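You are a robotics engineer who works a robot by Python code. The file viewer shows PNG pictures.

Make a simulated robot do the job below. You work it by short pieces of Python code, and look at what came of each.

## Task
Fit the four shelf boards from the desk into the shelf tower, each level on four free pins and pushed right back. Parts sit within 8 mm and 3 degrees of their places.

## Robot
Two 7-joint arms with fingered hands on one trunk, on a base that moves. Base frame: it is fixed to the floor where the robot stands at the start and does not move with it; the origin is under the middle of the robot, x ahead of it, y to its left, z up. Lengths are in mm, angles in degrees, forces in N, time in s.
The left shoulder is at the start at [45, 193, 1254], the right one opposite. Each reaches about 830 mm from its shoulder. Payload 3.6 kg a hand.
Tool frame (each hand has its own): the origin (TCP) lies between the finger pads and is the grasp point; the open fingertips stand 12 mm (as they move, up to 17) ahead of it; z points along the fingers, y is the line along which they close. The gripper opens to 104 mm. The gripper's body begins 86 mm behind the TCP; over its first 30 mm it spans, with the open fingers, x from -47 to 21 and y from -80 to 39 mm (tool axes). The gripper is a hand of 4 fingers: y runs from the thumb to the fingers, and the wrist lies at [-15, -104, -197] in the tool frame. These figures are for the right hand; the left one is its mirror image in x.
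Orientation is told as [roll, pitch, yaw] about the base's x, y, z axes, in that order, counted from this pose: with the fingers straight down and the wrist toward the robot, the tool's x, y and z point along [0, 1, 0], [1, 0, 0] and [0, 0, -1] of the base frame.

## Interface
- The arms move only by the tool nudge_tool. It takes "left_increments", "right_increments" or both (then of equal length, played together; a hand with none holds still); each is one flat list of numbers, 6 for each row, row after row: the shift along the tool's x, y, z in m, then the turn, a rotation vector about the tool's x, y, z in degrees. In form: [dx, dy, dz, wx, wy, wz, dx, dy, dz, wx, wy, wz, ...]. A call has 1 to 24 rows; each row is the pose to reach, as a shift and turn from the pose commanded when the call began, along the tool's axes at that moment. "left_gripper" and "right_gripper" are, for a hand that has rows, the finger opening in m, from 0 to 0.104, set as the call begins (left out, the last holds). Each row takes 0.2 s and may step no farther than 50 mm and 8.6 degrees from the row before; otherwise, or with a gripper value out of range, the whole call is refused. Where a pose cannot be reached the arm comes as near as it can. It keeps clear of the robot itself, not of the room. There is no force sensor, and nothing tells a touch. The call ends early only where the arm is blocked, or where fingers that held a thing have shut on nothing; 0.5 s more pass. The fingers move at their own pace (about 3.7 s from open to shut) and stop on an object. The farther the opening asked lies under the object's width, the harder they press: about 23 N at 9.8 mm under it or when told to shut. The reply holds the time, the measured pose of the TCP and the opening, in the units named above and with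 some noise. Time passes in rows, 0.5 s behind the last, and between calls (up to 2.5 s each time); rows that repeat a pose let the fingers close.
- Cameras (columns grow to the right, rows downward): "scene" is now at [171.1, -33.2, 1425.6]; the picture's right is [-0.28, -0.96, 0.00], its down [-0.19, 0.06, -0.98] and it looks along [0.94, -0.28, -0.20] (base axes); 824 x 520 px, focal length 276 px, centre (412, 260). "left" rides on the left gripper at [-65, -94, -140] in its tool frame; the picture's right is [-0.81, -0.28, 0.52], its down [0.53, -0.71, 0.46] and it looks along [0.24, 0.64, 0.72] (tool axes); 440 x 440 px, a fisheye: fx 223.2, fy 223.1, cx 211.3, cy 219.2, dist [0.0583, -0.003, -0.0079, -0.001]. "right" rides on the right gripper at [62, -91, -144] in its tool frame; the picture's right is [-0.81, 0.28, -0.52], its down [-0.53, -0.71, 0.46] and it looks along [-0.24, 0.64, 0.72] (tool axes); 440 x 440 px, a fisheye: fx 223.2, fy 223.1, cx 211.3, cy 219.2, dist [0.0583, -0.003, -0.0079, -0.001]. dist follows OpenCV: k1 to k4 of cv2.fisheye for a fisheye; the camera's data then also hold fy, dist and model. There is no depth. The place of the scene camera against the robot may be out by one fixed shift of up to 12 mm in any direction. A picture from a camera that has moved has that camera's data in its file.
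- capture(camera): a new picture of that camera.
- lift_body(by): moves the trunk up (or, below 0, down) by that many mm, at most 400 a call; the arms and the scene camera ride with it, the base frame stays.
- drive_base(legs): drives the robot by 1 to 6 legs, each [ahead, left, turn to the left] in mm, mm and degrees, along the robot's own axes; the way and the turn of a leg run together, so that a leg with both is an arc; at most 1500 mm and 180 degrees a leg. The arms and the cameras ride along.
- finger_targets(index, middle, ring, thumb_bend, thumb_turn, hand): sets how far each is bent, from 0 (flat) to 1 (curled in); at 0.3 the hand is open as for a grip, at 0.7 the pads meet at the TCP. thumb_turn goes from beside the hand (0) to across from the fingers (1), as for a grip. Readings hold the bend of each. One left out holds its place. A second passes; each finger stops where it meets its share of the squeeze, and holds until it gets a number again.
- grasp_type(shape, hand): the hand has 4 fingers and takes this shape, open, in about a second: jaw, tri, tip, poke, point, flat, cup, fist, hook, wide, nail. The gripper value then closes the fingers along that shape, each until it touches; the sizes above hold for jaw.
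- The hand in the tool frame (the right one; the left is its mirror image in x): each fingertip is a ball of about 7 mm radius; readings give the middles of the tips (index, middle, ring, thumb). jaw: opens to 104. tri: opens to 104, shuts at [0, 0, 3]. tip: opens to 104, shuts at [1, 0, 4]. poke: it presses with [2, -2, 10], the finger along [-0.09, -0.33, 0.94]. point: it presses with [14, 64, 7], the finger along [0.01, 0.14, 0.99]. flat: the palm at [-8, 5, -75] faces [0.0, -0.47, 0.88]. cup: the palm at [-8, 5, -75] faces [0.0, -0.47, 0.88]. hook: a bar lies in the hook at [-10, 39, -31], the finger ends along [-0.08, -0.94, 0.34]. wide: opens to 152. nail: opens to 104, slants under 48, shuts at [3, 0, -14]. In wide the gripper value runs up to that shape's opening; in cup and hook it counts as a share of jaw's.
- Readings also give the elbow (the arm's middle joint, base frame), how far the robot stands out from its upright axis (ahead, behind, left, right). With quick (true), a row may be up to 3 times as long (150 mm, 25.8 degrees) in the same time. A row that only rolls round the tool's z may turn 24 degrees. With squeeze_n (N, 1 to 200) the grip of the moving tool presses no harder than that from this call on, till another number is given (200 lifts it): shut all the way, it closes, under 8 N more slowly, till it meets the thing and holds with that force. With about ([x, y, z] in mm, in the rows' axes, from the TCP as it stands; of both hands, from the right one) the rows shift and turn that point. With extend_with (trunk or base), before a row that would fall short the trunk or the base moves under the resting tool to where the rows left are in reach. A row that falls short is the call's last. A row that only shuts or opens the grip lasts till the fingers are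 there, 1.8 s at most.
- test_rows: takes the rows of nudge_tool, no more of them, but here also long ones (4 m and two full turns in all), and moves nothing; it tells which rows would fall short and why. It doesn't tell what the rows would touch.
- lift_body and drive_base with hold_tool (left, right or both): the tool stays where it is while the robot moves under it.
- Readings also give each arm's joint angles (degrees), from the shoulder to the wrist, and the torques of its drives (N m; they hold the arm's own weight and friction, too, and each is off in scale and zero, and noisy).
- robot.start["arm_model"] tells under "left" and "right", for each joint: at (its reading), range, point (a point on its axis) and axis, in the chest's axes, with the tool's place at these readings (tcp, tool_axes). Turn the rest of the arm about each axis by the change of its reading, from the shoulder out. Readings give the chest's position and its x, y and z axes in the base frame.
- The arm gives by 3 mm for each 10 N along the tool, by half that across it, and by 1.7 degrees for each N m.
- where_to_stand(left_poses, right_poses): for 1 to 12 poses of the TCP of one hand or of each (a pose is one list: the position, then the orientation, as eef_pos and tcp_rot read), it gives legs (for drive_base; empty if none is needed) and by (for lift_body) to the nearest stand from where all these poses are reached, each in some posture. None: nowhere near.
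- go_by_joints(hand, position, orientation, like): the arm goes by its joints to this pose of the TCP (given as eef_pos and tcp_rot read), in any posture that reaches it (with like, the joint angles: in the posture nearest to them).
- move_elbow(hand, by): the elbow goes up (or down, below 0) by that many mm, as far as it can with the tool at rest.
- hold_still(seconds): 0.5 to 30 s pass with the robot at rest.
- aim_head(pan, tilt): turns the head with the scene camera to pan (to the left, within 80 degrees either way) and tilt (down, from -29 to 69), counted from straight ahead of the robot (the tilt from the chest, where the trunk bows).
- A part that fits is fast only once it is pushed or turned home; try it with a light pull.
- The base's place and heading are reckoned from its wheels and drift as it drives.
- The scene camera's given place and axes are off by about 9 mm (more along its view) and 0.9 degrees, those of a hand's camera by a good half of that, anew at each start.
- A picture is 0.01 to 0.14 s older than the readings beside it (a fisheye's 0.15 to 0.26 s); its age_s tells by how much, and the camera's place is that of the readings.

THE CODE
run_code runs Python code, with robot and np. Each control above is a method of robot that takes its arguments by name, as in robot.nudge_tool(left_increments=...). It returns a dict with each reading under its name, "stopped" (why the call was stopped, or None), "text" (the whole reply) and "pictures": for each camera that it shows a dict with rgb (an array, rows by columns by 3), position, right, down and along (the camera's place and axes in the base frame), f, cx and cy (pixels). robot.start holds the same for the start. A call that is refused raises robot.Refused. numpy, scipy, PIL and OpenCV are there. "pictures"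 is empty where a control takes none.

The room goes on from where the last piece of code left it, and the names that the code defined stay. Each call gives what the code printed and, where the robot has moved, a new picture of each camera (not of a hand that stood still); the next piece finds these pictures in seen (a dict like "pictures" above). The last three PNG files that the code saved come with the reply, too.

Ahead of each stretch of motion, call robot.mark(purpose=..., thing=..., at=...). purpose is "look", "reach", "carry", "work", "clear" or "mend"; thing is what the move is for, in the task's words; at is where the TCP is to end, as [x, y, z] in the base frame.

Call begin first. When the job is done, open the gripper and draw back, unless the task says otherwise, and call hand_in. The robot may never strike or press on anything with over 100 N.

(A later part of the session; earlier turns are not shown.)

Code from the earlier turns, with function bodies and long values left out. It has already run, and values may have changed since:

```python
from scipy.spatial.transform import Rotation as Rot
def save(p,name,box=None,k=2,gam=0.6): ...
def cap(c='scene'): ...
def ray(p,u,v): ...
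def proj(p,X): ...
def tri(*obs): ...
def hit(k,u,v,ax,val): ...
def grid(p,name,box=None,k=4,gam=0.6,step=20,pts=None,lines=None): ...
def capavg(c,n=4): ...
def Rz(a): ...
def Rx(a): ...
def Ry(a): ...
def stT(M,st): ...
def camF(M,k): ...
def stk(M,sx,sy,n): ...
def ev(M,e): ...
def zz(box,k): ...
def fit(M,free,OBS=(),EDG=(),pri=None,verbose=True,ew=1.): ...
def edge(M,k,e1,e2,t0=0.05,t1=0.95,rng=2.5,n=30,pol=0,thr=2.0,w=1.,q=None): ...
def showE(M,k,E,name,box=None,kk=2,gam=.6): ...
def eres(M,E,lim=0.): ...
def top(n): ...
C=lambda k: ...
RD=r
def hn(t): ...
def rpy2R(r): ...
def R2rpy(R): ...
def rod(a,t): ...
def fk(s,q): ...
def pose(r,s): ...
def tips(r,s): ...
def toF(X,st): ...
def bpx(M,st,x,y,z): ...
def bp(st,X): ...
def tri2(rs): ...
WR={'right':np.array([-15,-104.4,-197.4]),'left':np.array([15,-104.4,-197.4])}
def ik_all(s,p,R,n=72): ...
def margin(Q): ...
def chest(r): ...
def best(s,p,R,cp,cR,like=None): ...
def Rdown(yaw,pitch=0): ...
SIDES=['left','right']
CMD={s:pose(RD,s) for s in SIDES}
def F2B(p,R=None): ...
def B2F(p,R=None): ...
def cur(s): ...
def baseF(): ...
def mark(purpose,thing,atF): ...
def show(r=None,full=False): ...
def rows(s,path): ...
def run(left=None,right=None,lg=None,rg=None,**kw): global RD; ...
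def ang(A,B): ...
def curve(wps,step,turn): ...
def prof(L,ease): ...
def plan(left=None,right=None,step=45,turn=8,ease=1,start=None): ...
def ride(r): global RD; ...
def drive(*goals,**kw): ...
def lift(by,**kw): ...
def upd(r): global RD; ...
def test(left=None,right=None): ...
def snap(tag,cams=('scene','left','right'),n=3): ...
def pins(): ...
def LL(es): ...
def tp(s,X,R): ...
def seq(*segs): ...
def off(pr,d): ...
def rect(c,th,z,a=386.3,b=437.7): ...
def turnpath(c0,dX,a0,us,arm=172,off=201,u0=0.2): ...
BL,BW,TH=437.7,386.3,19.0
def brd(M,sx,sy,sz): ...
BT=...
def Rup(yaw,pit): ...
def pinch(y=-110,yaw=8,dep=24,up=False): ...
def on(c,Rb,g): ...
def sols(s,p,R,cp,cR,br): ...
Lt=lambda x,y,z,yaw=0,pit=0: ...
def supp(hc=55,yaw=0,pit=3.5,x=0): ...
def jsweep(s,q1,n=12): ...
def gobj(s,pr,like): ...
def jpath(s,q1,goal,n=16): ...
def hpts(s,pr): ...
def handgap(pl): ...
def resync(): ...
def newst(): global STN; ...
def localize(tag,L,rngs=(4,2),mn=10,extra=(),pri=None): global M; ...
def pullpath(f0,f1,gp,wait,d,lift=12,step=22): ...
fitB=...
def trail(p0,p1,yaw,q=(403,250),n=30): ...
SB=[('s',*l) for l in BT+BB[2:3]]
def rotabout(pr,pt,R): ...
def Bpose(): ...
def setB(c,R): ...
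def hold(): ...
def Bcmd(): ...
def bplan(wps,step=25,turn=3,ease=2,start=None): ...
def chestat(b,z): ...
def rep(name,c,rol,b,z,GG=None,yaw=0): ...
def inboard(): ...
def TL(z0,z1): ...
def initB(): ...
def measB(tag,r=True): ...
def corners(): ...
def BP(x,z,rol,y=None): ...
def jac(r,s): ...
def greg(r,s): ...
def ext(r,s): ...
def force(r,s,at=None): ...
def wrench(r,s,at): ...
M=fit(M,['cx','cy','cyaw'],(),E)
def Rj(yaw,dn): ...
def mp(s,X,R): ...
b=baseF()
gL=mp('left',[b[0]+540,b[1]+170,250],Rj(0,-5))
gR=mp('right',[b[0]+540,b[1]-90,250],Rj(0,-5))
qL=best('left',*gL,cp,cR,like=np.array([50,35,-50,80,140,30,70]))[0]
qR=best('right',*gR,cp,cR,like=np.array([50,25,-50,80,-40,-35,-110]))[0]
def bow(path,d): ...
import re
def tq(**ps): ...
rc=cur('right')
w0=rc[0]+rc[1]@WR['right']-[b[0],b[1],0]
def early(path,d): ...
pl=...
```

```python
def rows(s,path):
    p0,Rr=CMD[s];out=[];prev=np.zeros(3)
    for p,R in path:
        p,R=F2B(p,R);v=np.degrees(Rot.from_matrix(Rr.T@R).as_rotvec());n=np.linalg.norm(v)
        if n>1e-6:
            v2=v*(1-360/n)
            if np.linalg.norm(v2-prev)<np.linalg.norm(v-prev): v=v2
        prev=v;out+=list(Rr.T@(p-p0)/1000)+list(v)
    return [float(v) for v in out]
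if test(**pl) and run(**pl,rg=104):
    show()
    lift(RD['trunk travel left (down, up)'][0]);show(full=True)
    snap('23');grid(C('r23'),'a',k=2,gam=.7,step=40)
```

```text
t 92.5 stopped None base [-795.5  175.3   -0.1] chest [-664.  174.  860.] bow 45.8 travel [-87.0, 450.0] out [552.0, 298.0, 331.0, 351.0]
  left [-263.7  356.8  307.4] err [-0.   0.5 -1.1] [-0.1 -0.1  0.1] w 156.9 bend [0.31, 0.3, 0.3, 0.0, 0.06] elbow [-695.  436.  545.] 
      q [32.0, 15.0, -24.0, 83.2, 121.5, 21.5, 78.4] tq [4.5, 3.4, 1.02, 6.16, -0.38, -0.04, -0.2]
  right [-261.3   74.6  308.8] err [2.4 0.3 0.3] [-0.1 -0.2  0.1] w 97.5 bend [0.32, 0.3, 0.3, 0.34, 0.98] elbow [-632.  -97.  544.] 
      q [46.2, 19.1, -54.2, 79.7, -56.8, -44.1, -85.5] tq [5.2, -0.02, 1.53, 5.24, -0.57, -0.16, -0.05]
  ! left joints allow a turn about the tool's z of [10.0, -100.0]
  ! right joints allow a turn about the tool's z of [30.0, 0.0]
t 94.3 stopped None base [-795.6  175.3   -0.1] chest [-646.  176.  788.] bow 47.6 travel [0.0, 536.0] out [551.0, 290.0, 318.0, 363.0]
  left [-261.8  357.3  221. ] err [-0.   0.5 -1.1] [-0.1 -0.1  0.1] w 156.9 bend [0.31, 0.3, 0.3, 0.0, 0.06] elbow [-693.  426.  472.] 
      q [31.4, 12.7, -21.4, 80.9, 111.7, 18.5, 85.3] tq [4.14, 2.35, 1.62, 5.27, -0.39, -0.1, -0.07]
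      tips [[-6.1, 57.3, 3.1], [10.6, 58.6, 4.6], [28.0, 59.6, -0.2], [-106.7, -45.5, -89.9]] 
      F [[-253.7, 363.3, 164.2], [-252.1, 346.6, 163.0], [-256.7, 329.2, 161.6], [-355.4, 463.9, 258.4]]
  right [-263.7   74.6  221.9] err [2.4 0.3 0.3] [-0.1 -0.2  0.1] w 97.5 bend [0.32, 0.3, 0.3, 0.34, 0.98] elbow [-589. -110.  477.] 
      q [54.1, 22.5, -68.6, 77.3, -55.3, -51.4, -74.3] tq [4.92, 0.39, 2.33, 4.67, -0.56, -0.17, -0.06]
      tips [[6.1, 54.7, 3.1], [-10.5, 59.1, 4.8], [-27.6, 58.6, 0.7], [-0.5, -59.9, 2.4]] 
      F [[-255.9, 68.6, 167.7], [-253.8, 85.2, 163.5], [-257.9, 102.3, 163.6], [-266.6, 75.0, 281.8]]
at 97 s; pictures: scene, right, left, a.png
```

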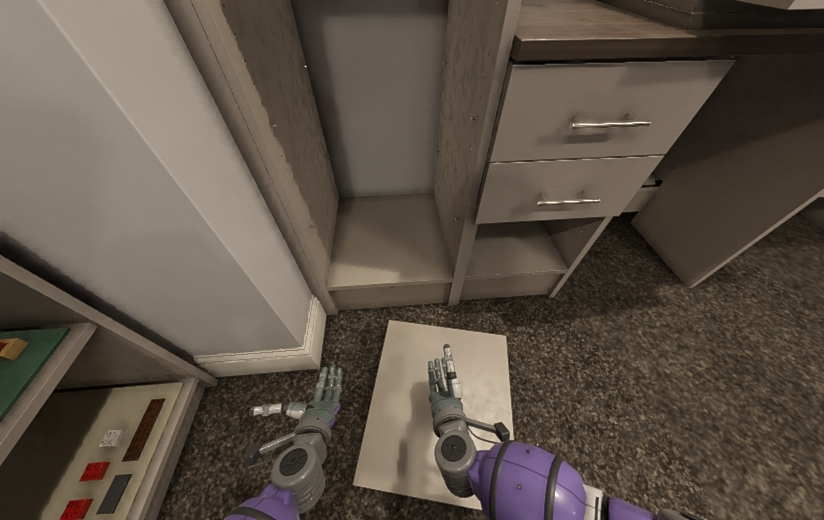

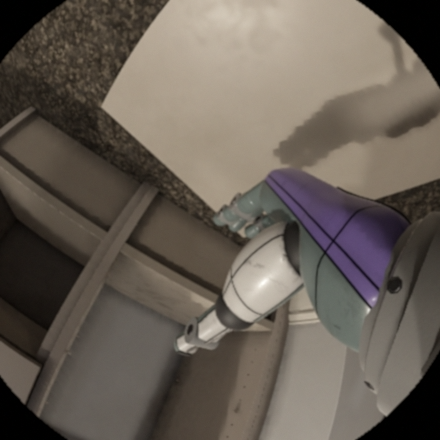

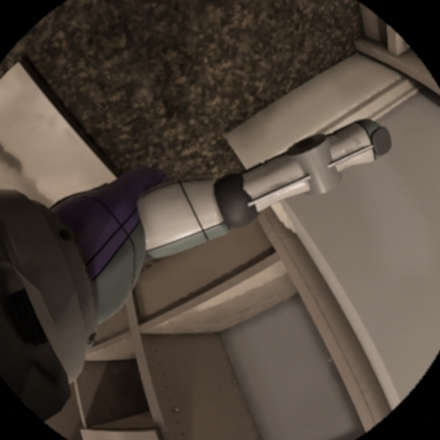

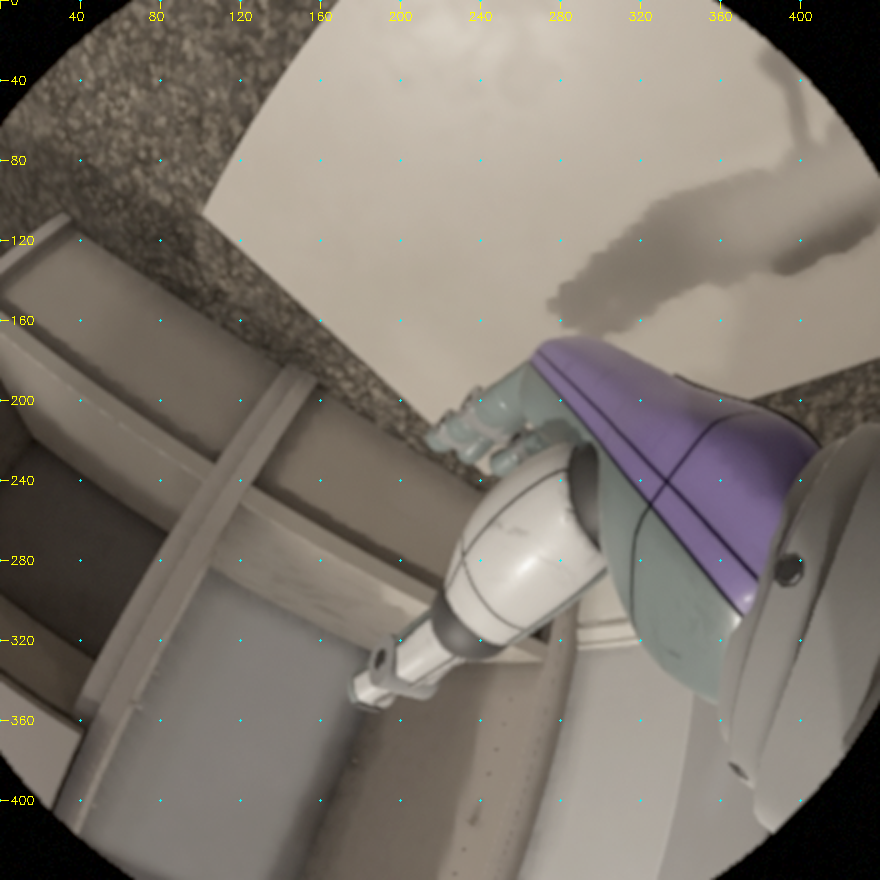

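```python
def Aframe():
    R=Rz(M['cyaw']);return np.array([M['cx'],M['cy'],0])+R@[-BL/2,0,0],R
E=[e for e in (edge(M,k,*l,rng=3) for k in ['s23','r23'] for l in BT) if e and len(e[3])>=10]
M=fit(M,['cx','cy','cyaw','cz'],(),E)
A0,AR=Aframe();Ap=lambda x,y,z:A0+AR@np.array([x,y,z],float)
g=Ap(-392,55,0)
mark('mend','fallen shelf board',Ap(0,0,60))
drive([g[0],g[1],M['cyaw']])
upd(robot.aim_head(pan=0,tilt=65));show()
newst();snap('24');resync()
PLN=[('s','0,0,0','0,0,500'),('s','0,W,130','0,W,500')]
E=localize('24',PLN+[('s',*l) for l in BT]+[('r',*l) for l in BT]+[('l',*BT[1])])
showE(M,'s24',E,'a');showE(M,'l24',E,'b')
```

```text
cx=-307.31±0.51; cy=71.99±0.32; cyaw=-12.88±0.15; cz=-0.14±0.47 rms 0.2
t 101.8 stopped None base [-888.7  257.6  -12.5] chest [-745.  228.  788.] bow 47.5 travel [1.0, 537.0] out [552.0, 289.0, 341.0, 366.0]
  left [-330.1  323.   221.6] err [-0.1  0.7 -1.1] [-0.1 -0.1  0.1] w 156.9 bend [0.31, 0.3, 0.3, 0.0, 0.06] elbow [-723.  502.  474.] 
      q [33.3, 16.7, -27.4, 80.9, 112.2, 23.0, 90.5] tq [3.56, 3.71, 1.54, 5.41, -0.4, -0.01, -0.13]
  right [-392.3   45.8  221.6] err [1.8 0.1 0.2] [-0.1 -0.1 -0. ] w 97.5 bend [0.32, 0.3, 0.3, 0.34, 0.98] elbow [-726.  -79.  486.] 
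      q [60.4, 24.2, -79.2, 77.4, -50.3, -56.7, -69.5] tq [5.75, 0.98, 2.47, 4.45, -0.65, -0.3, -0.04]
yaw4=-7.53±0.08; ox4=437.15±0.33; oy4=-79.54±0.42 rms 0.47
s24 0,W,130 | 0,W,500 23 -0.62 0.12
r24 brd(M,-1,1,1) | brd(M,-1,-1,1) 26 -0.53 0.41
r24 brd(M,1,-1,1) | brd(M,-1,-1,1) 26 0.36 0.66
l24 brd(M,1,1,1) | brd(M,-1,1,1) 13 -0.85 0.1
at 104 s; pictures: scene, right, left, a.png, b.png
```

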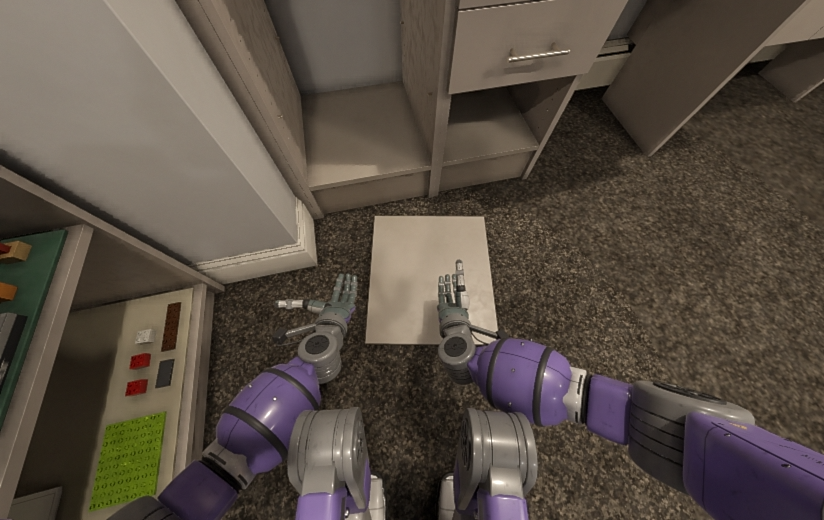

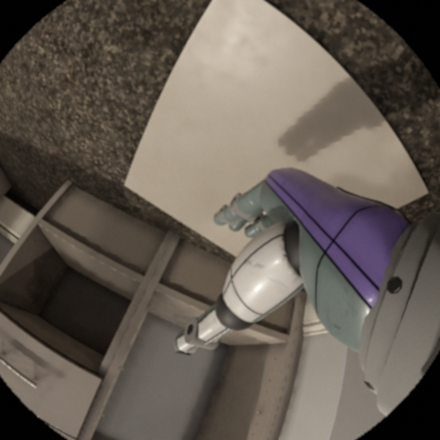

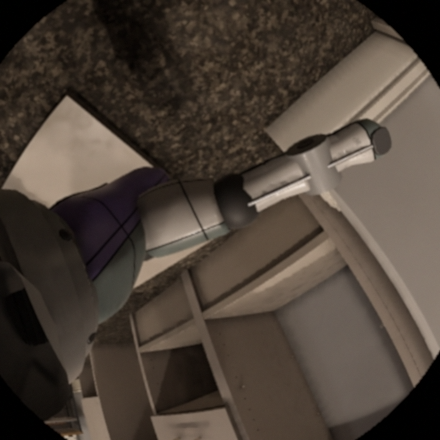

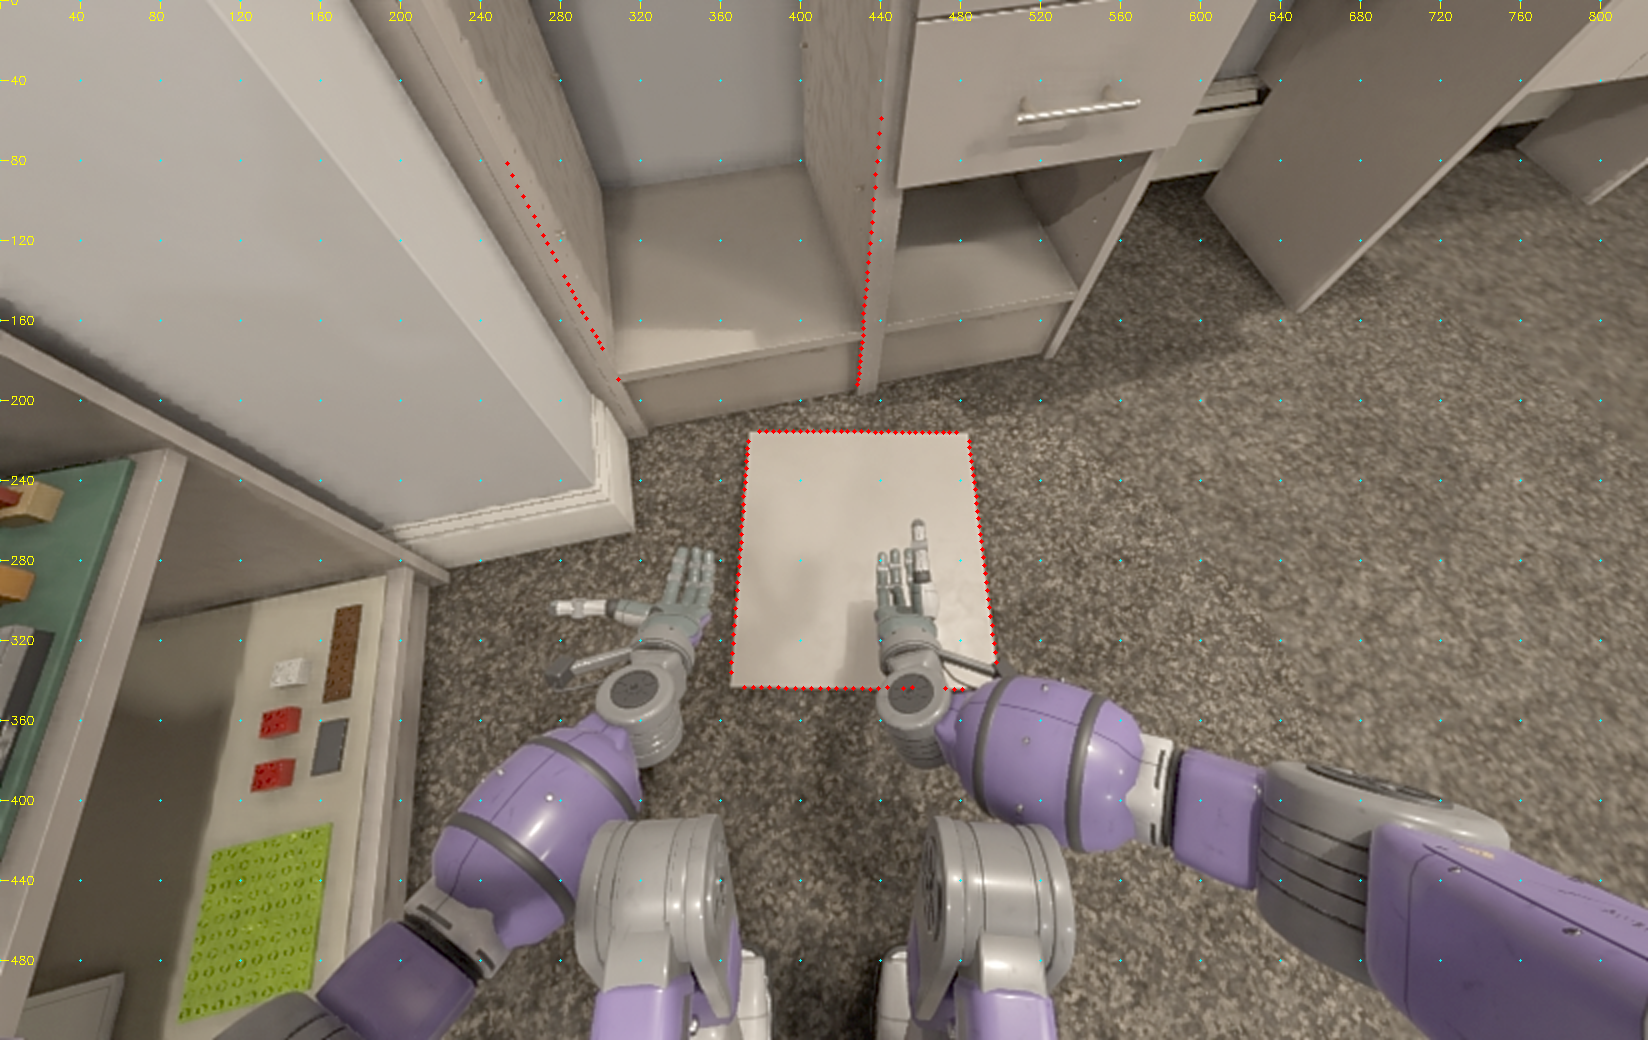

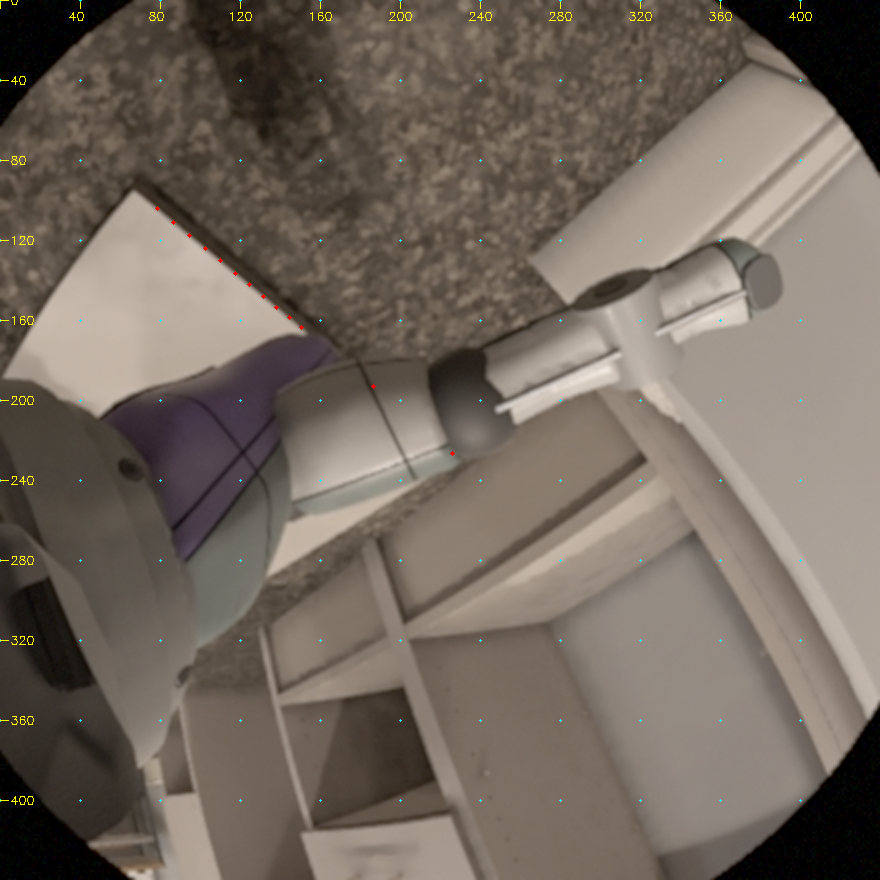

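```python
print('plinth',hit(C('s24'),340,211,2,0),hit(C('s24'),420,196.5,2,0))
ay=M['cyaw']
def fl(x,z,y=150,dn=32,yaw=5): return mp('left',Ap(x,y,z),Rj(ay+yaw,dn))
def fr(x,z,y=-45,dn=32,yaw=0): return mp('right',Ap(x,y,z),Rj(ay+yaw,dn))
for dn0,dn1,yl in [(35,25,5),(30,25,5),(40,30,5),(35,25,12)]:
    p1=plan(left=[fl(40,75,170,dn0-8,yl),fl(-20,45,dn=dn0,yaw=yl),fl(-22,11,dn=dn0,yaw=yl)],right=[fr(40,75,dn=dn0-8),fr(-20,45,dn=dn0),fr(-22,11,dn=dn0)],step=30,turn=6)
    p2=plan(left=[fl(72,11,dn=dn1,yaw=yl),fl(80,70,dn=dn1,yaw=yl)],right=[fr(55,11,dn=dn1),fr(100,20,y=11,dn=dn1)],start={s:p1[s][-1] for s in SIDES},step=20)
    print(dn0,dn1,yl,len(p1['left']),tq(**{s:p1[s]+p2[s] for s in SIDES}))
```

```text
plinth [  7.3 328.5   0. ] [ 4.9 29.7  0. ]
35 25 5 10 [('left', 5, "the arm would meet the robot's body; short by 9.0 mm and 2.0 degrees")]
30 25 5 9 [('left', 5, "the arm would meet the robot's body; short by 10.0 mm and 1.0 degrees")]
40 30 5 11 [('left', 5, "the arm would meet the robot's body; short by 6.0 mm and 1.0 degrees")]
35 25 12 11 [('left', 6, "the arm would meet the robot's body; short by 12.0 mm and 3.0 degrees")]
at 107 s; pictures: scene
```

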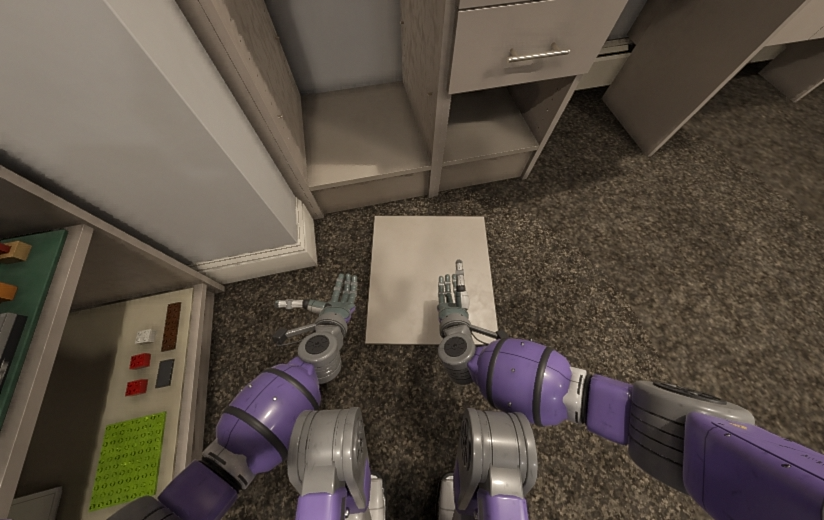

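```python
for dn0,dn1,yr in [(35,28,0),(42,30,0),(35,28,-10),(35,28,10)]:
    p1=plan(right=[fr(40,75,0,dn0-8,yr),fr(-18,45,0,dn0,yr),fr(-20,11,0,dn0,yr)],step=30,turn=6)
    p2=plan(right=[fr(55,11,0,dn1,yr),fr(105,20,y=11,dn=dn1,yaw=yr)],start={'right':p1['right'][-1]},step=20)
    print('R',dn0,dn1,yr,len(p1['right']),tq(right=p1['right']+p2['right']))
for dn,yl,y in [(30,5,150),(35,5,150),(40,5,150),(30,-5,150),(30,15,150),(35,15,150),(35,5,165)]:
    p1=plan(left=[fl(80,75,y+10,dn-6,yl),fl(42,45,y,dn,yl),fl(40,11,y,dn,yl)],step=30,turn=6)
    p2=plan(left=[fl(72,11,y,dn,yl),fl(80,70,y,dn,yl)],start={'left':p1['left'][-1]},step=20)
    print('L',dn,yl,y,len(p1['left']),tq(left=p1['left']+p2['left']))
```

```text
R 35 28 0 10 ok
R 42 30 0 11 ok
R 35 28 -10 10 ok
R 35 28 10 10 ok
L 30 5 150 9 [('left', 6, "the arm would meet the robot's body; short by 28.0 mm and 3.0 degrees")]
L 35 5 150 10 [('left', 6, "the arm would meet the robot's body; short by 27.0 mm and 6.0 degrees")]
L 40 5 150 11 [('left', 5, "the arm would meet the robot's body; short by 8.0 mm and 2.0 degrees")]
L 30 -5 150 9 [('left', 5, "the arm would meet the robot's body; short by 9.0 mm and 2.0 degrees")]
L 30 15 150 10 [('left', 7, "the arm would meet the robot's body; short by 25.0 mm and 3.0 degrees")]
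L 35 15 150 10 [('left', 6, "the arm would meet the robot's body; short by 15.0 mm and 3.0 degrees")]
L 35 5 165 10 [('left', 5, "the arm would meet the robot's body; short by 5.0 mm and 1.0 degrees")]
at 111 s; pictures: scene
```

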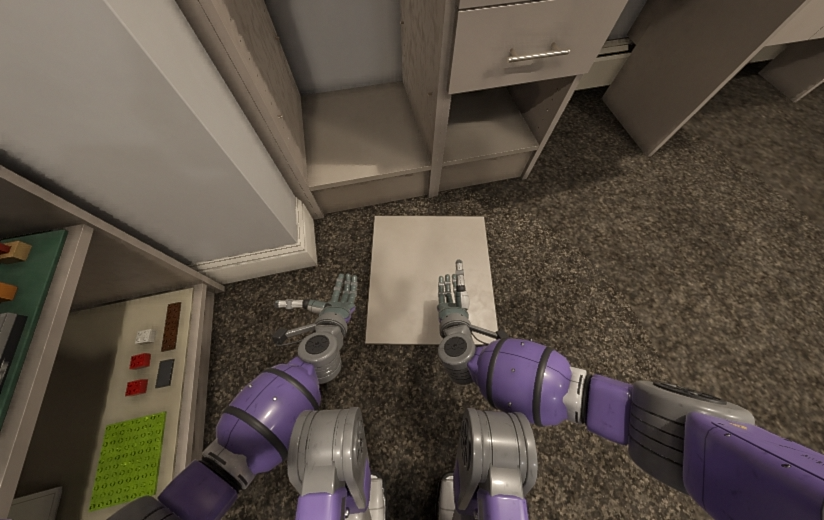

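```python
b=baseF();cp,cR=B2F(*chest(RD));BR=Rz(b[2]);B0=np.r_[b[:2],0]
for z in (330,370,410): print(z,(hit(C('s24'),330,409,2,z)-B0)@BR,(hit(C('s24'),289,455,2,z+40)-B0)@BR,(hit(C('s24'),364,455,2,z-40)-B0)@BR)
def kneegap(s,q,cp,cR,B0,BR):
    pts=(fk(s,q)[2]@cR.T+cp-B0)@BR;sg=1 if s=='left' else -1;out=[]
    for t,r in [(0,55),(.2,50),(.4,58),(.55,52),(.75,40),(1,55)]:
        p=pts[5]+(pts[3]-pts[5])*t;d=p-[180,sg*108,370];out.append(np.hypot(max(np.hypot(d[0],d[2])-60,0),max(abs(d[1])-52,0))-r)
    return round(min(out))
for dn,yl in [(20,0),(20,15),(28,0),(28,15),(28,30),(35,15),(35,30)]:
  for x in (42,72):
    pr=fl(x,11,150,dn,yl);Q=ik_all('left',cR.T@(pr[0]-cp),cR.T@pr[1],36);Q=Q[(Q[:,5]>0)&(Q[:,2]<0)&(Q[:,2]>-125)&(abs(Q[:,1])<60)];Q=Q[np.argsort(-Q[:,2])][1::2]
    print(dn,yl,x,'q4',Q[0,3].round(),[(int(q[2]),int(q[4]),int(q[5]),kneegap('left',q,cp,cR,B0,BR)) for q in Q])
```

```text
330 [242.826 135.884 330.   ] [188.105 175.401 370.   ] [173.99   81.698 290.   ]
370 [245.323 125.377 370.   ] [195.525 160.617 410.   ] [181.418  75.96  330.   ]
410 [247.821 114.87  410.   ] [203.042 145.855 450.   ] [188.847  70.222 370.   ]
20 0 42 q4 51.0 [(-10, 124, 15, -52), (-28, 126, 22, -52), (-46, 133, 29, -52), (-66, 140, 35, -43), (-86, 149, 40, -26), (-106, 158, 44, -10)]
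20 0 72 q4 46.0 [(-9, 126, 14, -52), (-27, 129, 21, -47), (-46, 135, 27, -37), (-65, 143, 32, -23), (-85, 151, 36, -7), (-105, 160, 39, 8)]
20 15 42 q4 45.0 [(-9, 106, 24, -52), (-27, 119, 31, -52), (-46, 130, 38, -52), (-65, 142, 43, -42), (-84, 154, 47, -26), (-104, 166, 50, -10), (-123, 178, 51, 4)]
20 15 72 q4 39.0 [(-17, 113, 26, -40), (-36, 126, 33, -38), (-55, 138, 38, -25), (-74, 150, 42, -10), (-93, 162, 45, 3), (-113, 174, 46, 16)]
28 0 42 q4 54.0 [(-10, 151, 24, -52), (-28, 153, 29, -52), (-46, 156, 33, -43), (-65, 161, 36, -23), (-86, 167, 39, -2), (-106, 174, 40, 16)]
28 0 72 q4 49.0 [(-9, 152, 24, -40), (-27, 155, 28, -37), (-46, 160, 31, -16), (-65, 165, 34, 0), (-85, 171, 35, 17), (-105, 178, 36, 34)]
28 15 42 q4 50.0 [(-9, 135, 29, -52), (-27, 143, 35, -48), (-46, 151, 40, -36), (-65, 160, 43, -21), (-84, 169, 45, -3), (-104, 179, 46, 16), (-124, -171, 46, 30)]
28 15 72 q4 44.0 [(-17, 140, 31, -31), (-36, 149, 36, -23), (-55, 158, 39, -8), (-74, 168, 41, 12), (-94, 178, 42, 27), (-113, -172, 42, 42)]
28 30 42 q4 45.0 [(-18, 131, 38, -40), (-36, 143, 43, -34), (-54, 155, 47, -20), (-74, 167, 50, -3), (-93, 179, 51, 13), (-112, -168, 50, 29)]
28 30 72 q4 37.0 [(-16, 131, 36, -12), (-35, 144, 41, -6), (-54, 157, 44, 4), (-73, 169, 46, 21), (-92, -177, 46, 34), (-111, -164, 45, 45)]
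35 15 42 q4 51.0 [(-9, 150, 36, -40), (-27, 158, 40, -36), (-45, 166, 42, -20), (-65, 175, 44, 1), (-84, -176, 44, 19), (-104, -167, 43, 38), (-124, -159, 40, 53)]
35 15 72 q4 44.0 [(-17, 155, 37, -14), (-36, 164, 39, -6), (-54, 174, 41, 13), (-74, -176, 41, 34), (-94, -167, 40, 49), (-113, -157, 37, 64)]
35 30 42 q4 47.0 [(-18, 148, 41, -29), (-36, 158, 45, -21), (-54, 169, 47, -5), (-74, -179, 48, 17), (-93, -168, 47, 34), (-113, -158, 45, 50)]
35 30 72 q4 39.0 [(-16, 148, 40, -4), (-35, 160, 43, 0), (-54, 172, 44, 15), (-73, -176, 45, 37), (-92, -164, 43, 54), (-112, -152, 41, 67)]
at 111 s; pictures: none, as the robot has not moved
```

```python
def score(s,pr,sh,br):
    d=BR@np.r_[sh,0];Q=ik_all(s,cR.T@(pr[0]-cp-d),cR.T@pr[1],24)
    if len(Q)==0: return -99,None
    Q=Q[(Q[:,5]*br>0)&(Q[:,2]<0)&(Q[:,2]>-115)&(abs(Q[:,1])<70)]
    if len(Q)==0: return -99,None
    sc=[min(kneegap(s,q,cp+d,cR,B0+d,BR)/2,margin(q[None])[0],q[3]-18) for q in Q];i=np.argmax(sc);return sc[i],Q[i].round()
res=[]
for dx in (0,-20,-40,-60):
  for dy in (40,0,-40,-80,-120):
    L=max((min(score('left',fl(x,11,155,dn,yl),(dx,dy),1)[0] for x in(44,72)),dn,yl) for dn in(20,25,30) for yl in(-15,0,15))
    R=max((score('right',fr(100,35,11,dn,yl),(dx,dy),-1)[0],dn,yl) for dn in(20,25,30) for yl in(-10,0,10,20))
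    res.append((round(min(L[0],R[0])),dx,dy,np.round(L),np.round(R)))
for r in sorted(res,key=lambda r:-r[0])[:8]: print(r)
```

```text
(21, 0, -80, array([ 23.,  20., -15.]), array([21., 25., 20.]))
(17, -40, -40, array([ 17.,  20., -15.]), array([17., 20., 20.]))
(14, -20, -40, array([ 14.,  20., -15.]), array([24., 25., 20.]))
(14, -20, -80, array([ 24.,  20., -15.]), array([14., 20., 20.]))
(12, -40, 0, array([ 12.,  20., -15.]), array([24., 20., 20.]))
(12, -60, 0, array([ 12.,  20., -15.]), array([17., 20., 20.]))
(10, 0, -40, array([ 10.,  20., -15.]), array([29., 25., 20.]))
(9, -60, 40, array([  9.,  20., -15.]), array([22., 20., 20.]))
at 111 s; pictures: none, as the robot has not moved
```

```python
def score(s,pr,sh,br):
    Bn=B0+BR@np.r_[sh[:2],0];D=Rz(sh[2]);c1=Bn+D@(cp-B0);R1=D@cR;Q=ik_all(s,R1.T@(pr[0]-c1),R1.T@pr[1],24)
    if len(Q)==0: return -99,None
    Q=Q[(Q[:,5]*br>0)&(Q[:,2]<0)&(Q[:,2]>-115)&(abs(Q[:,1])<70)]
    if len(Q)==0: return -99,None
    sc=[min(kneegap(s,q,c1,R1,Bn,D@BR)/2,margin(q[None])[0],q[3]-18) for q in Q];i=np.argmax(sc);return sc[i],Q[i].round()
res=[]
for dh in (0,8,15):
 for dx in (20,0,-20,-40):
  for dy in (-60,-100,-140,-180,-220):
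    L=max((min(score('left',fl(x,11,158,dn,yl),(dx,dy,dh),1)[0] for x in(44,72)),dn,yl) for dn in(20,24) for yl in(0,))
    R=max((min(score('right',fr(100,35,11,dn,yl),(dx,dy,dh),-1)[0],score('right',fr(-20,11,0,38,5),(dx,dy,dh),-1)[0]+10,score('right',fr(55,11,0,38,5),(dx,dy,dh),-1)[0]+10),dn,yl) for dn in(25,30) for yl in(10,20,30))
    res.append((round(min(L[0],R[0])),dx,dy,dh,np.round(L),np.round(R)))
for r in sorted(res,key=lambda r:-r[0])[:10]: print(r,score('left',fl(44,11,158,r[4][1],0),r[1:4],1)[1])
```

```text
(15, 0, -140, 15, array([15., 20.,  0.]), array([17., 30., 30.])) [ 66.  18. -88.  46. 147.  23. 105.]
(14, -20, -140, 15, array([14., 20.,  0.]), array([22., 30., 30.])) [ 68.  15. -88.  41. 149.  21. 104.]
(13, -20, -100, 8, array([13., 20.,  0.]), array([21., 30., 30.])) [ 66.  18. -88.  47. 149.  28. 109.]
(12, 0, -100, 8, array([12., 20.,  0.]), array([14., 30., 30.])) [  70.   20. -104.   51.  151.   34.  121.]
(11, 20, -180, 15, array([21., 20.,  0.]), array([11., 30., 30.])) [ 66.  24. -90.  49. 141.  22. 113.]
(10, 20, -140, 15, array([14., 20.,  0.]), array([10., 30., 30.])) [  71.   20. -104.   50.  148.   29.  118.]
(10, -20, -100, 15, array([10., 20.,  0.]), array([22., 30., 30.])) [  72.   11. -101.   41.  154.   26.  111.]
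(9, -20, -60, 0, array([ 9., 20.,  0.]), array([14., 30., 30.])) [  70.   21. -105.   52.  155.   38.  125.]
(9, 0, -100, 15, array([ 9., 20.,  0.]), array([15., 30., 30.])) [  71.   13. -102.   46.  152.   29.  112.]
(9, -20, -60, 15, array([ 9., 20.,  0.]), array([14., 30., 30.])) [ 70.   6. -99.  38. 155.  28. 108.]
at 111 s; pictures: none, as the robot has not moved
```

```python
g=B0+BR@[-12,-135,0]
drive([g[0],g[1],b[2]+13.5])
newst();snap('25');resync()
E=localize('25',PLN+[('s',*l) for l in BT]+[('r',*l) for l in BT])
b=baseF();cp,cR=B2F(*chest(RD));BR=Rz(b[2]);B0=np.r_[b[:2],0];show()
for dn0,dn1,yr in [(35,35,5),(40,38,5),(35,35,12)]:
    p1=plan(right=[fr(40,75,0,dn0-8,yr),fr(-18,45,0,dn0,yr),fr(-20,11,0,dn0,yr)],step=30,turn=6)
    p2=plan(right=[fr(55,11,0,dn1,yr),fr(35,14,0,30,25),fr(100,35,y=11,dn=30,yaw=25)],start={'right':p1['right'][-1]},step=20)
    print('R',dn0,dn1,yr,len(p1['right']),tq(right=p1['right']+p2['right']))
for dn,yl,y in [(20,0,158),(22,0,158),(24,0,158),(20,-5,158)]:
    p1=plan(left=[fl(80,75,y+30,dn-6,yl),fl(44,45,y,dn,yl),fl(42,11,y,dn,yl)],step=30,turn=6)
    p2=plan(left=[fl(72,11,y,dn,yl),fl(80,70,y,dn,yl)],start={'left':p1['left'][-1]},step=20)
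    print('L',dn,yl,y,len(p1['left']),tq(left=p1['left']+p2['left']))
```

```text
yaw5=-8.26±0.08; ox5=431.94±0.32; oy5=-87.49±0.43 rms 0.28
s25 0,W,130 | 0,W,500 14 -0.58 0.22
t 115.1 stopped None base [-930.4  132.5    0.6] chest [-781.  135.  789.] bow 47.5 travel [1.0, 537.0] out [552.0, 289.0, 341.0, 366.0]
  left [-399.9  319.   221.3] err [0. 0. 0.] [0. 0. 0.] w 156.9 bend [0.31, 0.3, 0.3, 0.0, 0.06] elbow [-822.  406.  471.] 
      q [33.3, 16.7, -27.4, 80.9, 112.2, 23.0, 90.5] tq [3.53, 3.03, 1.93, 6.08, -0.45, 0.01, -0.11]
  right [-397.6   36.7  221.4] err [0. 0. 0.] [0. 0. 0.] w 97.5 bend [0.32, 0.3, 0.3, 0.34, 0.98] elbow [-692. -158.  486.] 
      q [60.4, 24.2, -79.2, 77.4, -50.3, -56.7, -69.5] tq [6.4, 1.32, 2.46, 3.91, -0.6, -0.34, -0.08]
R 35 35 5 10 ok
R 40 38 5 11 ok
R 35 35 12 10 ok
L 20 0 158 8 [('left', 12, 'joint 5 at its end (1 is at the shoulder); short by 8.0 mm and 0.0 degrees')]
L 22 0 158 9 [('left', 12, 'joint 5 at its end (1 is at the shoulder); short by 17.0 mm and 0.0 degrees')]
L 24 0 158 9 [('left', 5, 'joint 5 at its end (1 is at the shoulder); short by 6.0 mm and 1.0 degrees')]
L 20 -5 158 9 ok
at 119 s; pictures: scene, right, left
```

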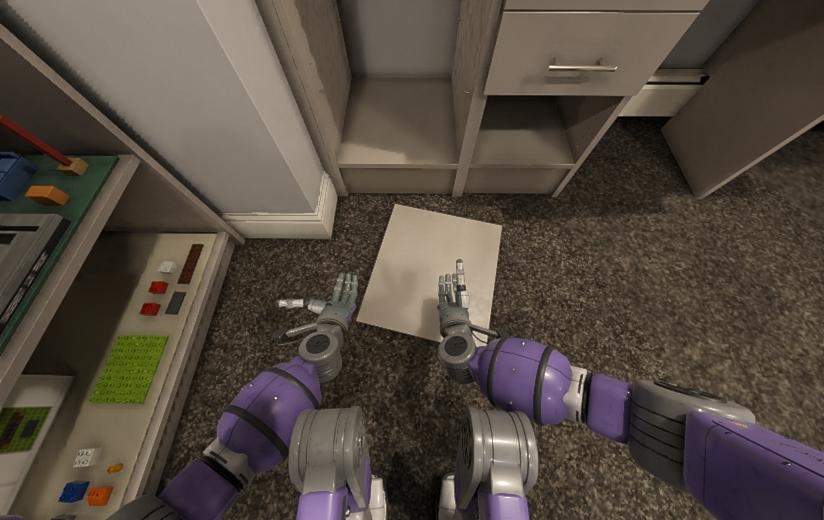

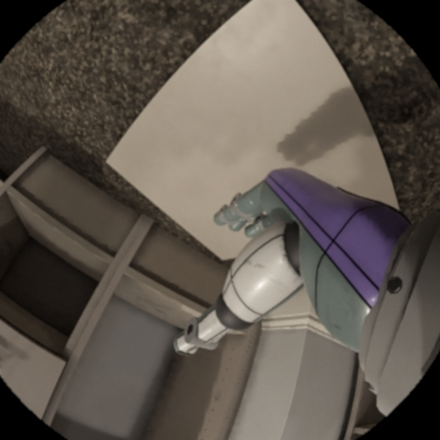

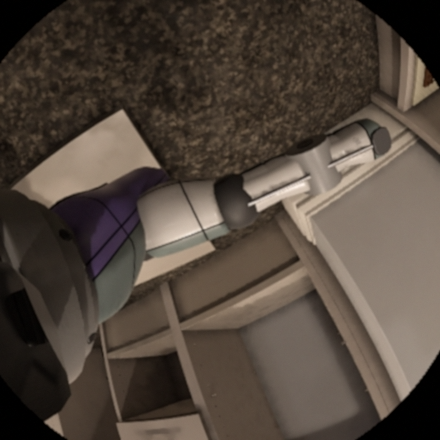

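```python
p1=plan(left=[fl(90,95,185,10,0)],right=[fr(40,75,0,27,0),fr(-18,45,0,35,0),fr(-20,12,0,35,0)],step=30,turn=6)
p2=plan(right=[fr(60,12,0,35,0)],start={'right':p1['right'][-1]},step=12)
if test(**p1) and test(right=p1['right']+p2['right']) and run(**p1):
    show(full=True);print(force(RD,'right'))
    run(**p2);show(full=True);print(force(RD,'right',B2F(tips(RD,'right'))[1]))
    snap('26');c=np.array([M['cx'],M['cy'],0])+AR@[56,0,0];M.update(cx=c[0],cy=c[1])
    E=fitB('26',SB[:4],rngs=(5,2));showE(M,'s26',E,'a',box=(280,140,560,400),kk=4)
```

```text
t 124.9 stopped None base [-930.5  132.3    0.6] chest [-781.  134.  790.] bow 47.6 travel [1.0, 537.0] out [557.0, 290.0, 381.0, 260.0]
  left [-379.7  290.9  153.2] err [ 2.4  0.7 -0.4] [ 0.2  0.1 -0.2] w 156.9 bend [0.31, 0.3, 0.3, 0.0, 0.06] elbow [-734.  437.  482.] 
      q [50.9, 24.6, -49.8, 68.6, 151.2, 21.4, 68.1] tq [6.54, 4.53, 2.62, 4.61, -0.23, -0.11, -0.16]
      tips [[-6.1, 57.3, 3.1], [10.6, 58.6, 4.6], [28.0, 59.6, -0.2], [-106.7, -45.5, -89.9]] 
      F [[-385.1, 298.5, 96.3], [-387.6, 282.0, 94.7], [-396.3, 266.2, 94.5], [-434.1, 412.8, 214.1]]
  right [-511.2  108.4   61.1] err [ 0.8  0.8 -1. ] [ 0.1 -0.1 -0.1] w 97.5 bend [0.32, 0.3, 0.3, 0.34, 0.98] elbow [-645.  -32.  486.] 
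      q [72.0, 0.6, -107.9, 46.4, 10.1, -48.0, -66.7] tq [6.67, -2.91, 2.29, 2.62, -0.05, -0.1, -0.09]
      tips [[6.1, 54.7, 3.1], [-10.5, 59.1, 4.8], [-27.6, 58.6, 0.7], [0.5, -59.3, 0.8]] 
      F [[-540.6, 109.0, 14.5], [-538.0, 125.4, 9.9], [-537.1, 142.7, 12.7], [-477.7, 100.0, 109.3]]
  ! left joints allow a turn about the tool's z of [60.0, -70.0]
  ! right joints allow a turn about the tool's z of [0.0, -20.0]
[ 0.2 -0.5 -0.9]
t 127.1 stopped None base [-930.6  132.2    0.6] chest [-781.  134.  789.] bow 47.5 travel [1.0, 537.0] out [557.0, 289.0, 381.0, 260.0]
  left [-379.9  290.9  153. ] err [ 2.2  0.8 -0.6] [0.2 0.2 0.2] w 156.9 bend [0.31, 0.3, 0.3, 0.0, 0.06] elbow [-733.  436.  482.] 
      q [50.9, 24.7, -49.9, 68.8, 151.4, 21.5, 68.1] tq [6.44, 4.61, 2.58, 4.65, -0.25, -0.17, -0.1]
      tips [[-6.1, 57.3, 3.1], [10.6, 58.6, 4.6], [28.0, 59.6, -0.2], [-106.7, -45.5, -89.9]] 
      F [[-385.4, 298.6, 96.1], [-387.9, 282.0, 94.5], [-396.5, 266.1, 94.3], [-435.0, 412.5, 214.0]]
  right [-438.9   90.1   59.8] err [-4.9  0.4 -2.3] [0.3 0.9 0. ] w 96.8 bend [0.3, 0.29, 0.3, 0.34, 0.97] elbow [-630.  -13.  494.] 
      q [74.4, -3.3, -97.7, 31.1, 18.2, -38.1, -84.7] tq [15.16, -1.78, 2.45, 0.39, -1.56, -0.22, -0.15]
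      tips [[5.6, 59.2, 3.2], [-11.2, 59.8, 3.8], [-27.6, 58.5, 1.8], [-0.1, -60.5, 2.4]] 
      F [[-471.6, 91.9, 10.0], [-467.7, 108.2, 9.2], [-464.9, 124.4, 11.5], [-402.4, 81.7, 107.3]]
  ! right joints allow a turn about the tool's z of [50.0, 0.0]
[ 8.  -1.9  2.6]
cx=-251.42±0.64; cy=58.24±0.58; cyaw=-13.01±0.23 rms 0.13
at 127 s; pictures: scene, right, left, a.png
```

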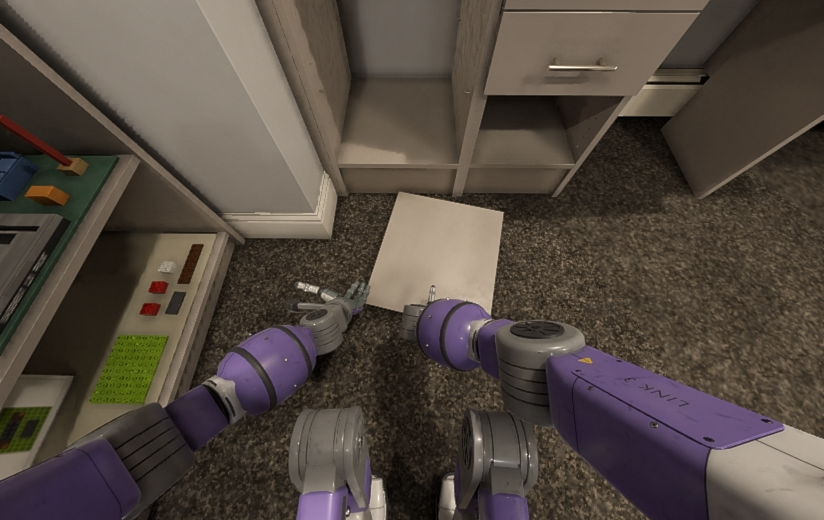

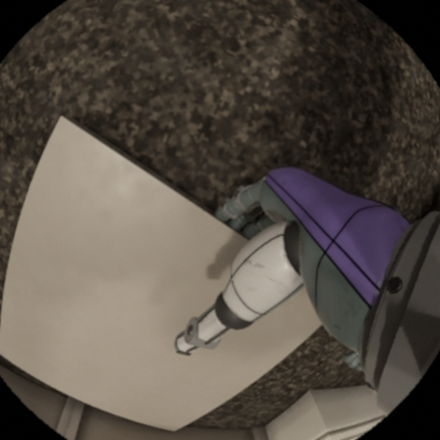

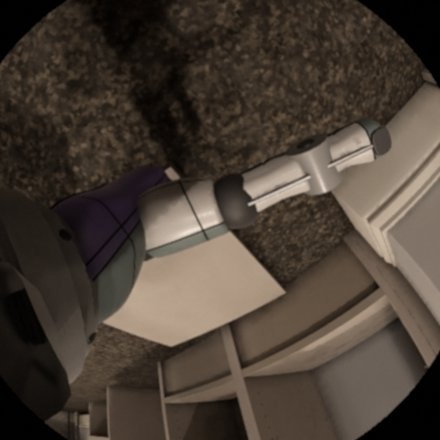

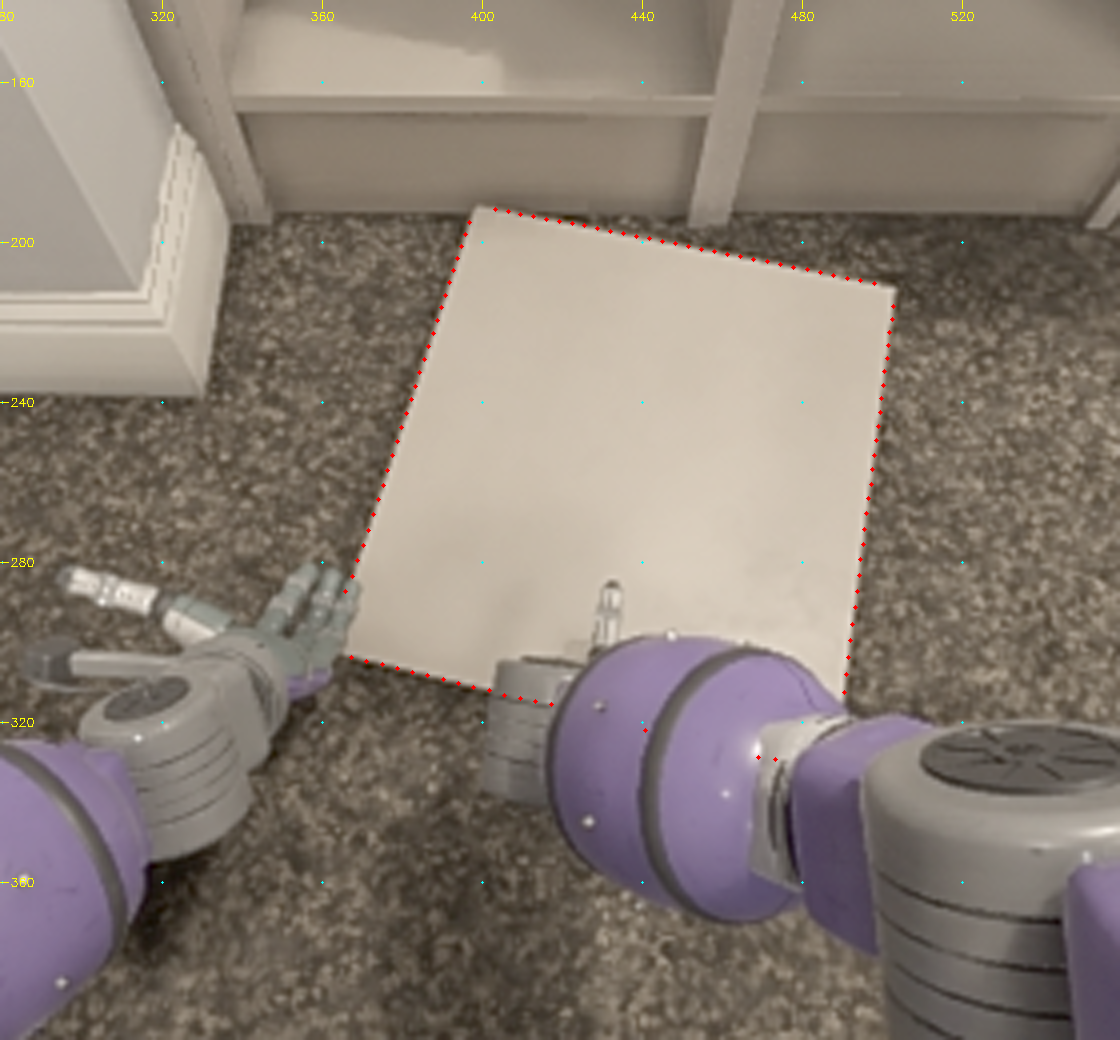

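```python
p1=plan(left=[fl(44,50,160,18,0),fl(40,12.5,158,19,0)],right=[fr(45,14,0,33,8),fr(34,16,4,32,22)],step=25,turn=5)
p2=plan(left=[fl(72,13,158,19,0)],start={'left':p1['left'][-1]},step=8,ease=0)
p3=plan(left=[fl(82,13,158,19,0),fl(86,75,158,12,0)],start={'left':p2['left'][-1]},step=10,ease=0)
if test(**p1) and test(left=p1['left']+p2['left']+p3['left']) and run(**p1):
    FT=lambda s:(force(RD,s,B2F(tips(RD,s))[1])@AR).round(1)
    TA=lambda s:((B2F(tips(RD,s))-A0)@AR).round(1).tolist()
    print(FT('left'),TA('left'))
    run(**p2);show();print(FT('left'),TA('left'),TA('right'))
```

```text
[ 1.4 -0.8 -3.9] [[40.9, 176.5, 13.1], [41.9, 159.8, 11.3], [37.0, 142.4, 11.9], [-14.1, 276.9, 140.5]]
t 130.3 stopped None base [-930.7  132.2    0.7] chest [-783.  135.  789.] bow 47.5 travel [1.0, 537.0] out [520.0, 290.0, 306.0, 266.0]
  left [-407.   268.3   61.1] err [-10.2   2.5  -8.7] [ 1.9  2.4 -2. ] w 156.8 bend [0.32, 0.33, 0.31, 0.0, 0.06] elbow [-689.  366.  473.] 
      q [59.4, 11.4, -56.8, 38.2, 155.8, 14.1, 66.2] tq [16.48, 0.77, 3.72, 4.23, -0.84, -0.83, -0.3]
  right [-455.9  111.    69. ] err [0.6 0.2 1.4] [ 0.  -0.4 -0. ] w 97.9 bend [0.3, 0.3, 0.3, 0.34, 0.97] elbow [-635.  -58.  487.] 
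      q [73.7, 5.2, -102.6, 46.6, 5.2, -37.5, -89.6] tq [7.49, -2.49, 1.99, 2.37, -0.16, -0.05, 0.01]
  ! left joints allow a turn about the tool's z of [20.0, -40.0]
[ 23.5   0.9 -24.8] [[60.5, 177.1, 7.5], [61.2, 160.7, 8.6], [56.5, 143.6, 6.0], [15.0, 276.4, 139.0]] [[42.3, -11.6, 17.5], [36.4, 4.9, 15.9], [25.8, 19.4, 17.6], [96.5, 17.7, 119.3]]
at 130 s; pictures: scene, right, left
```

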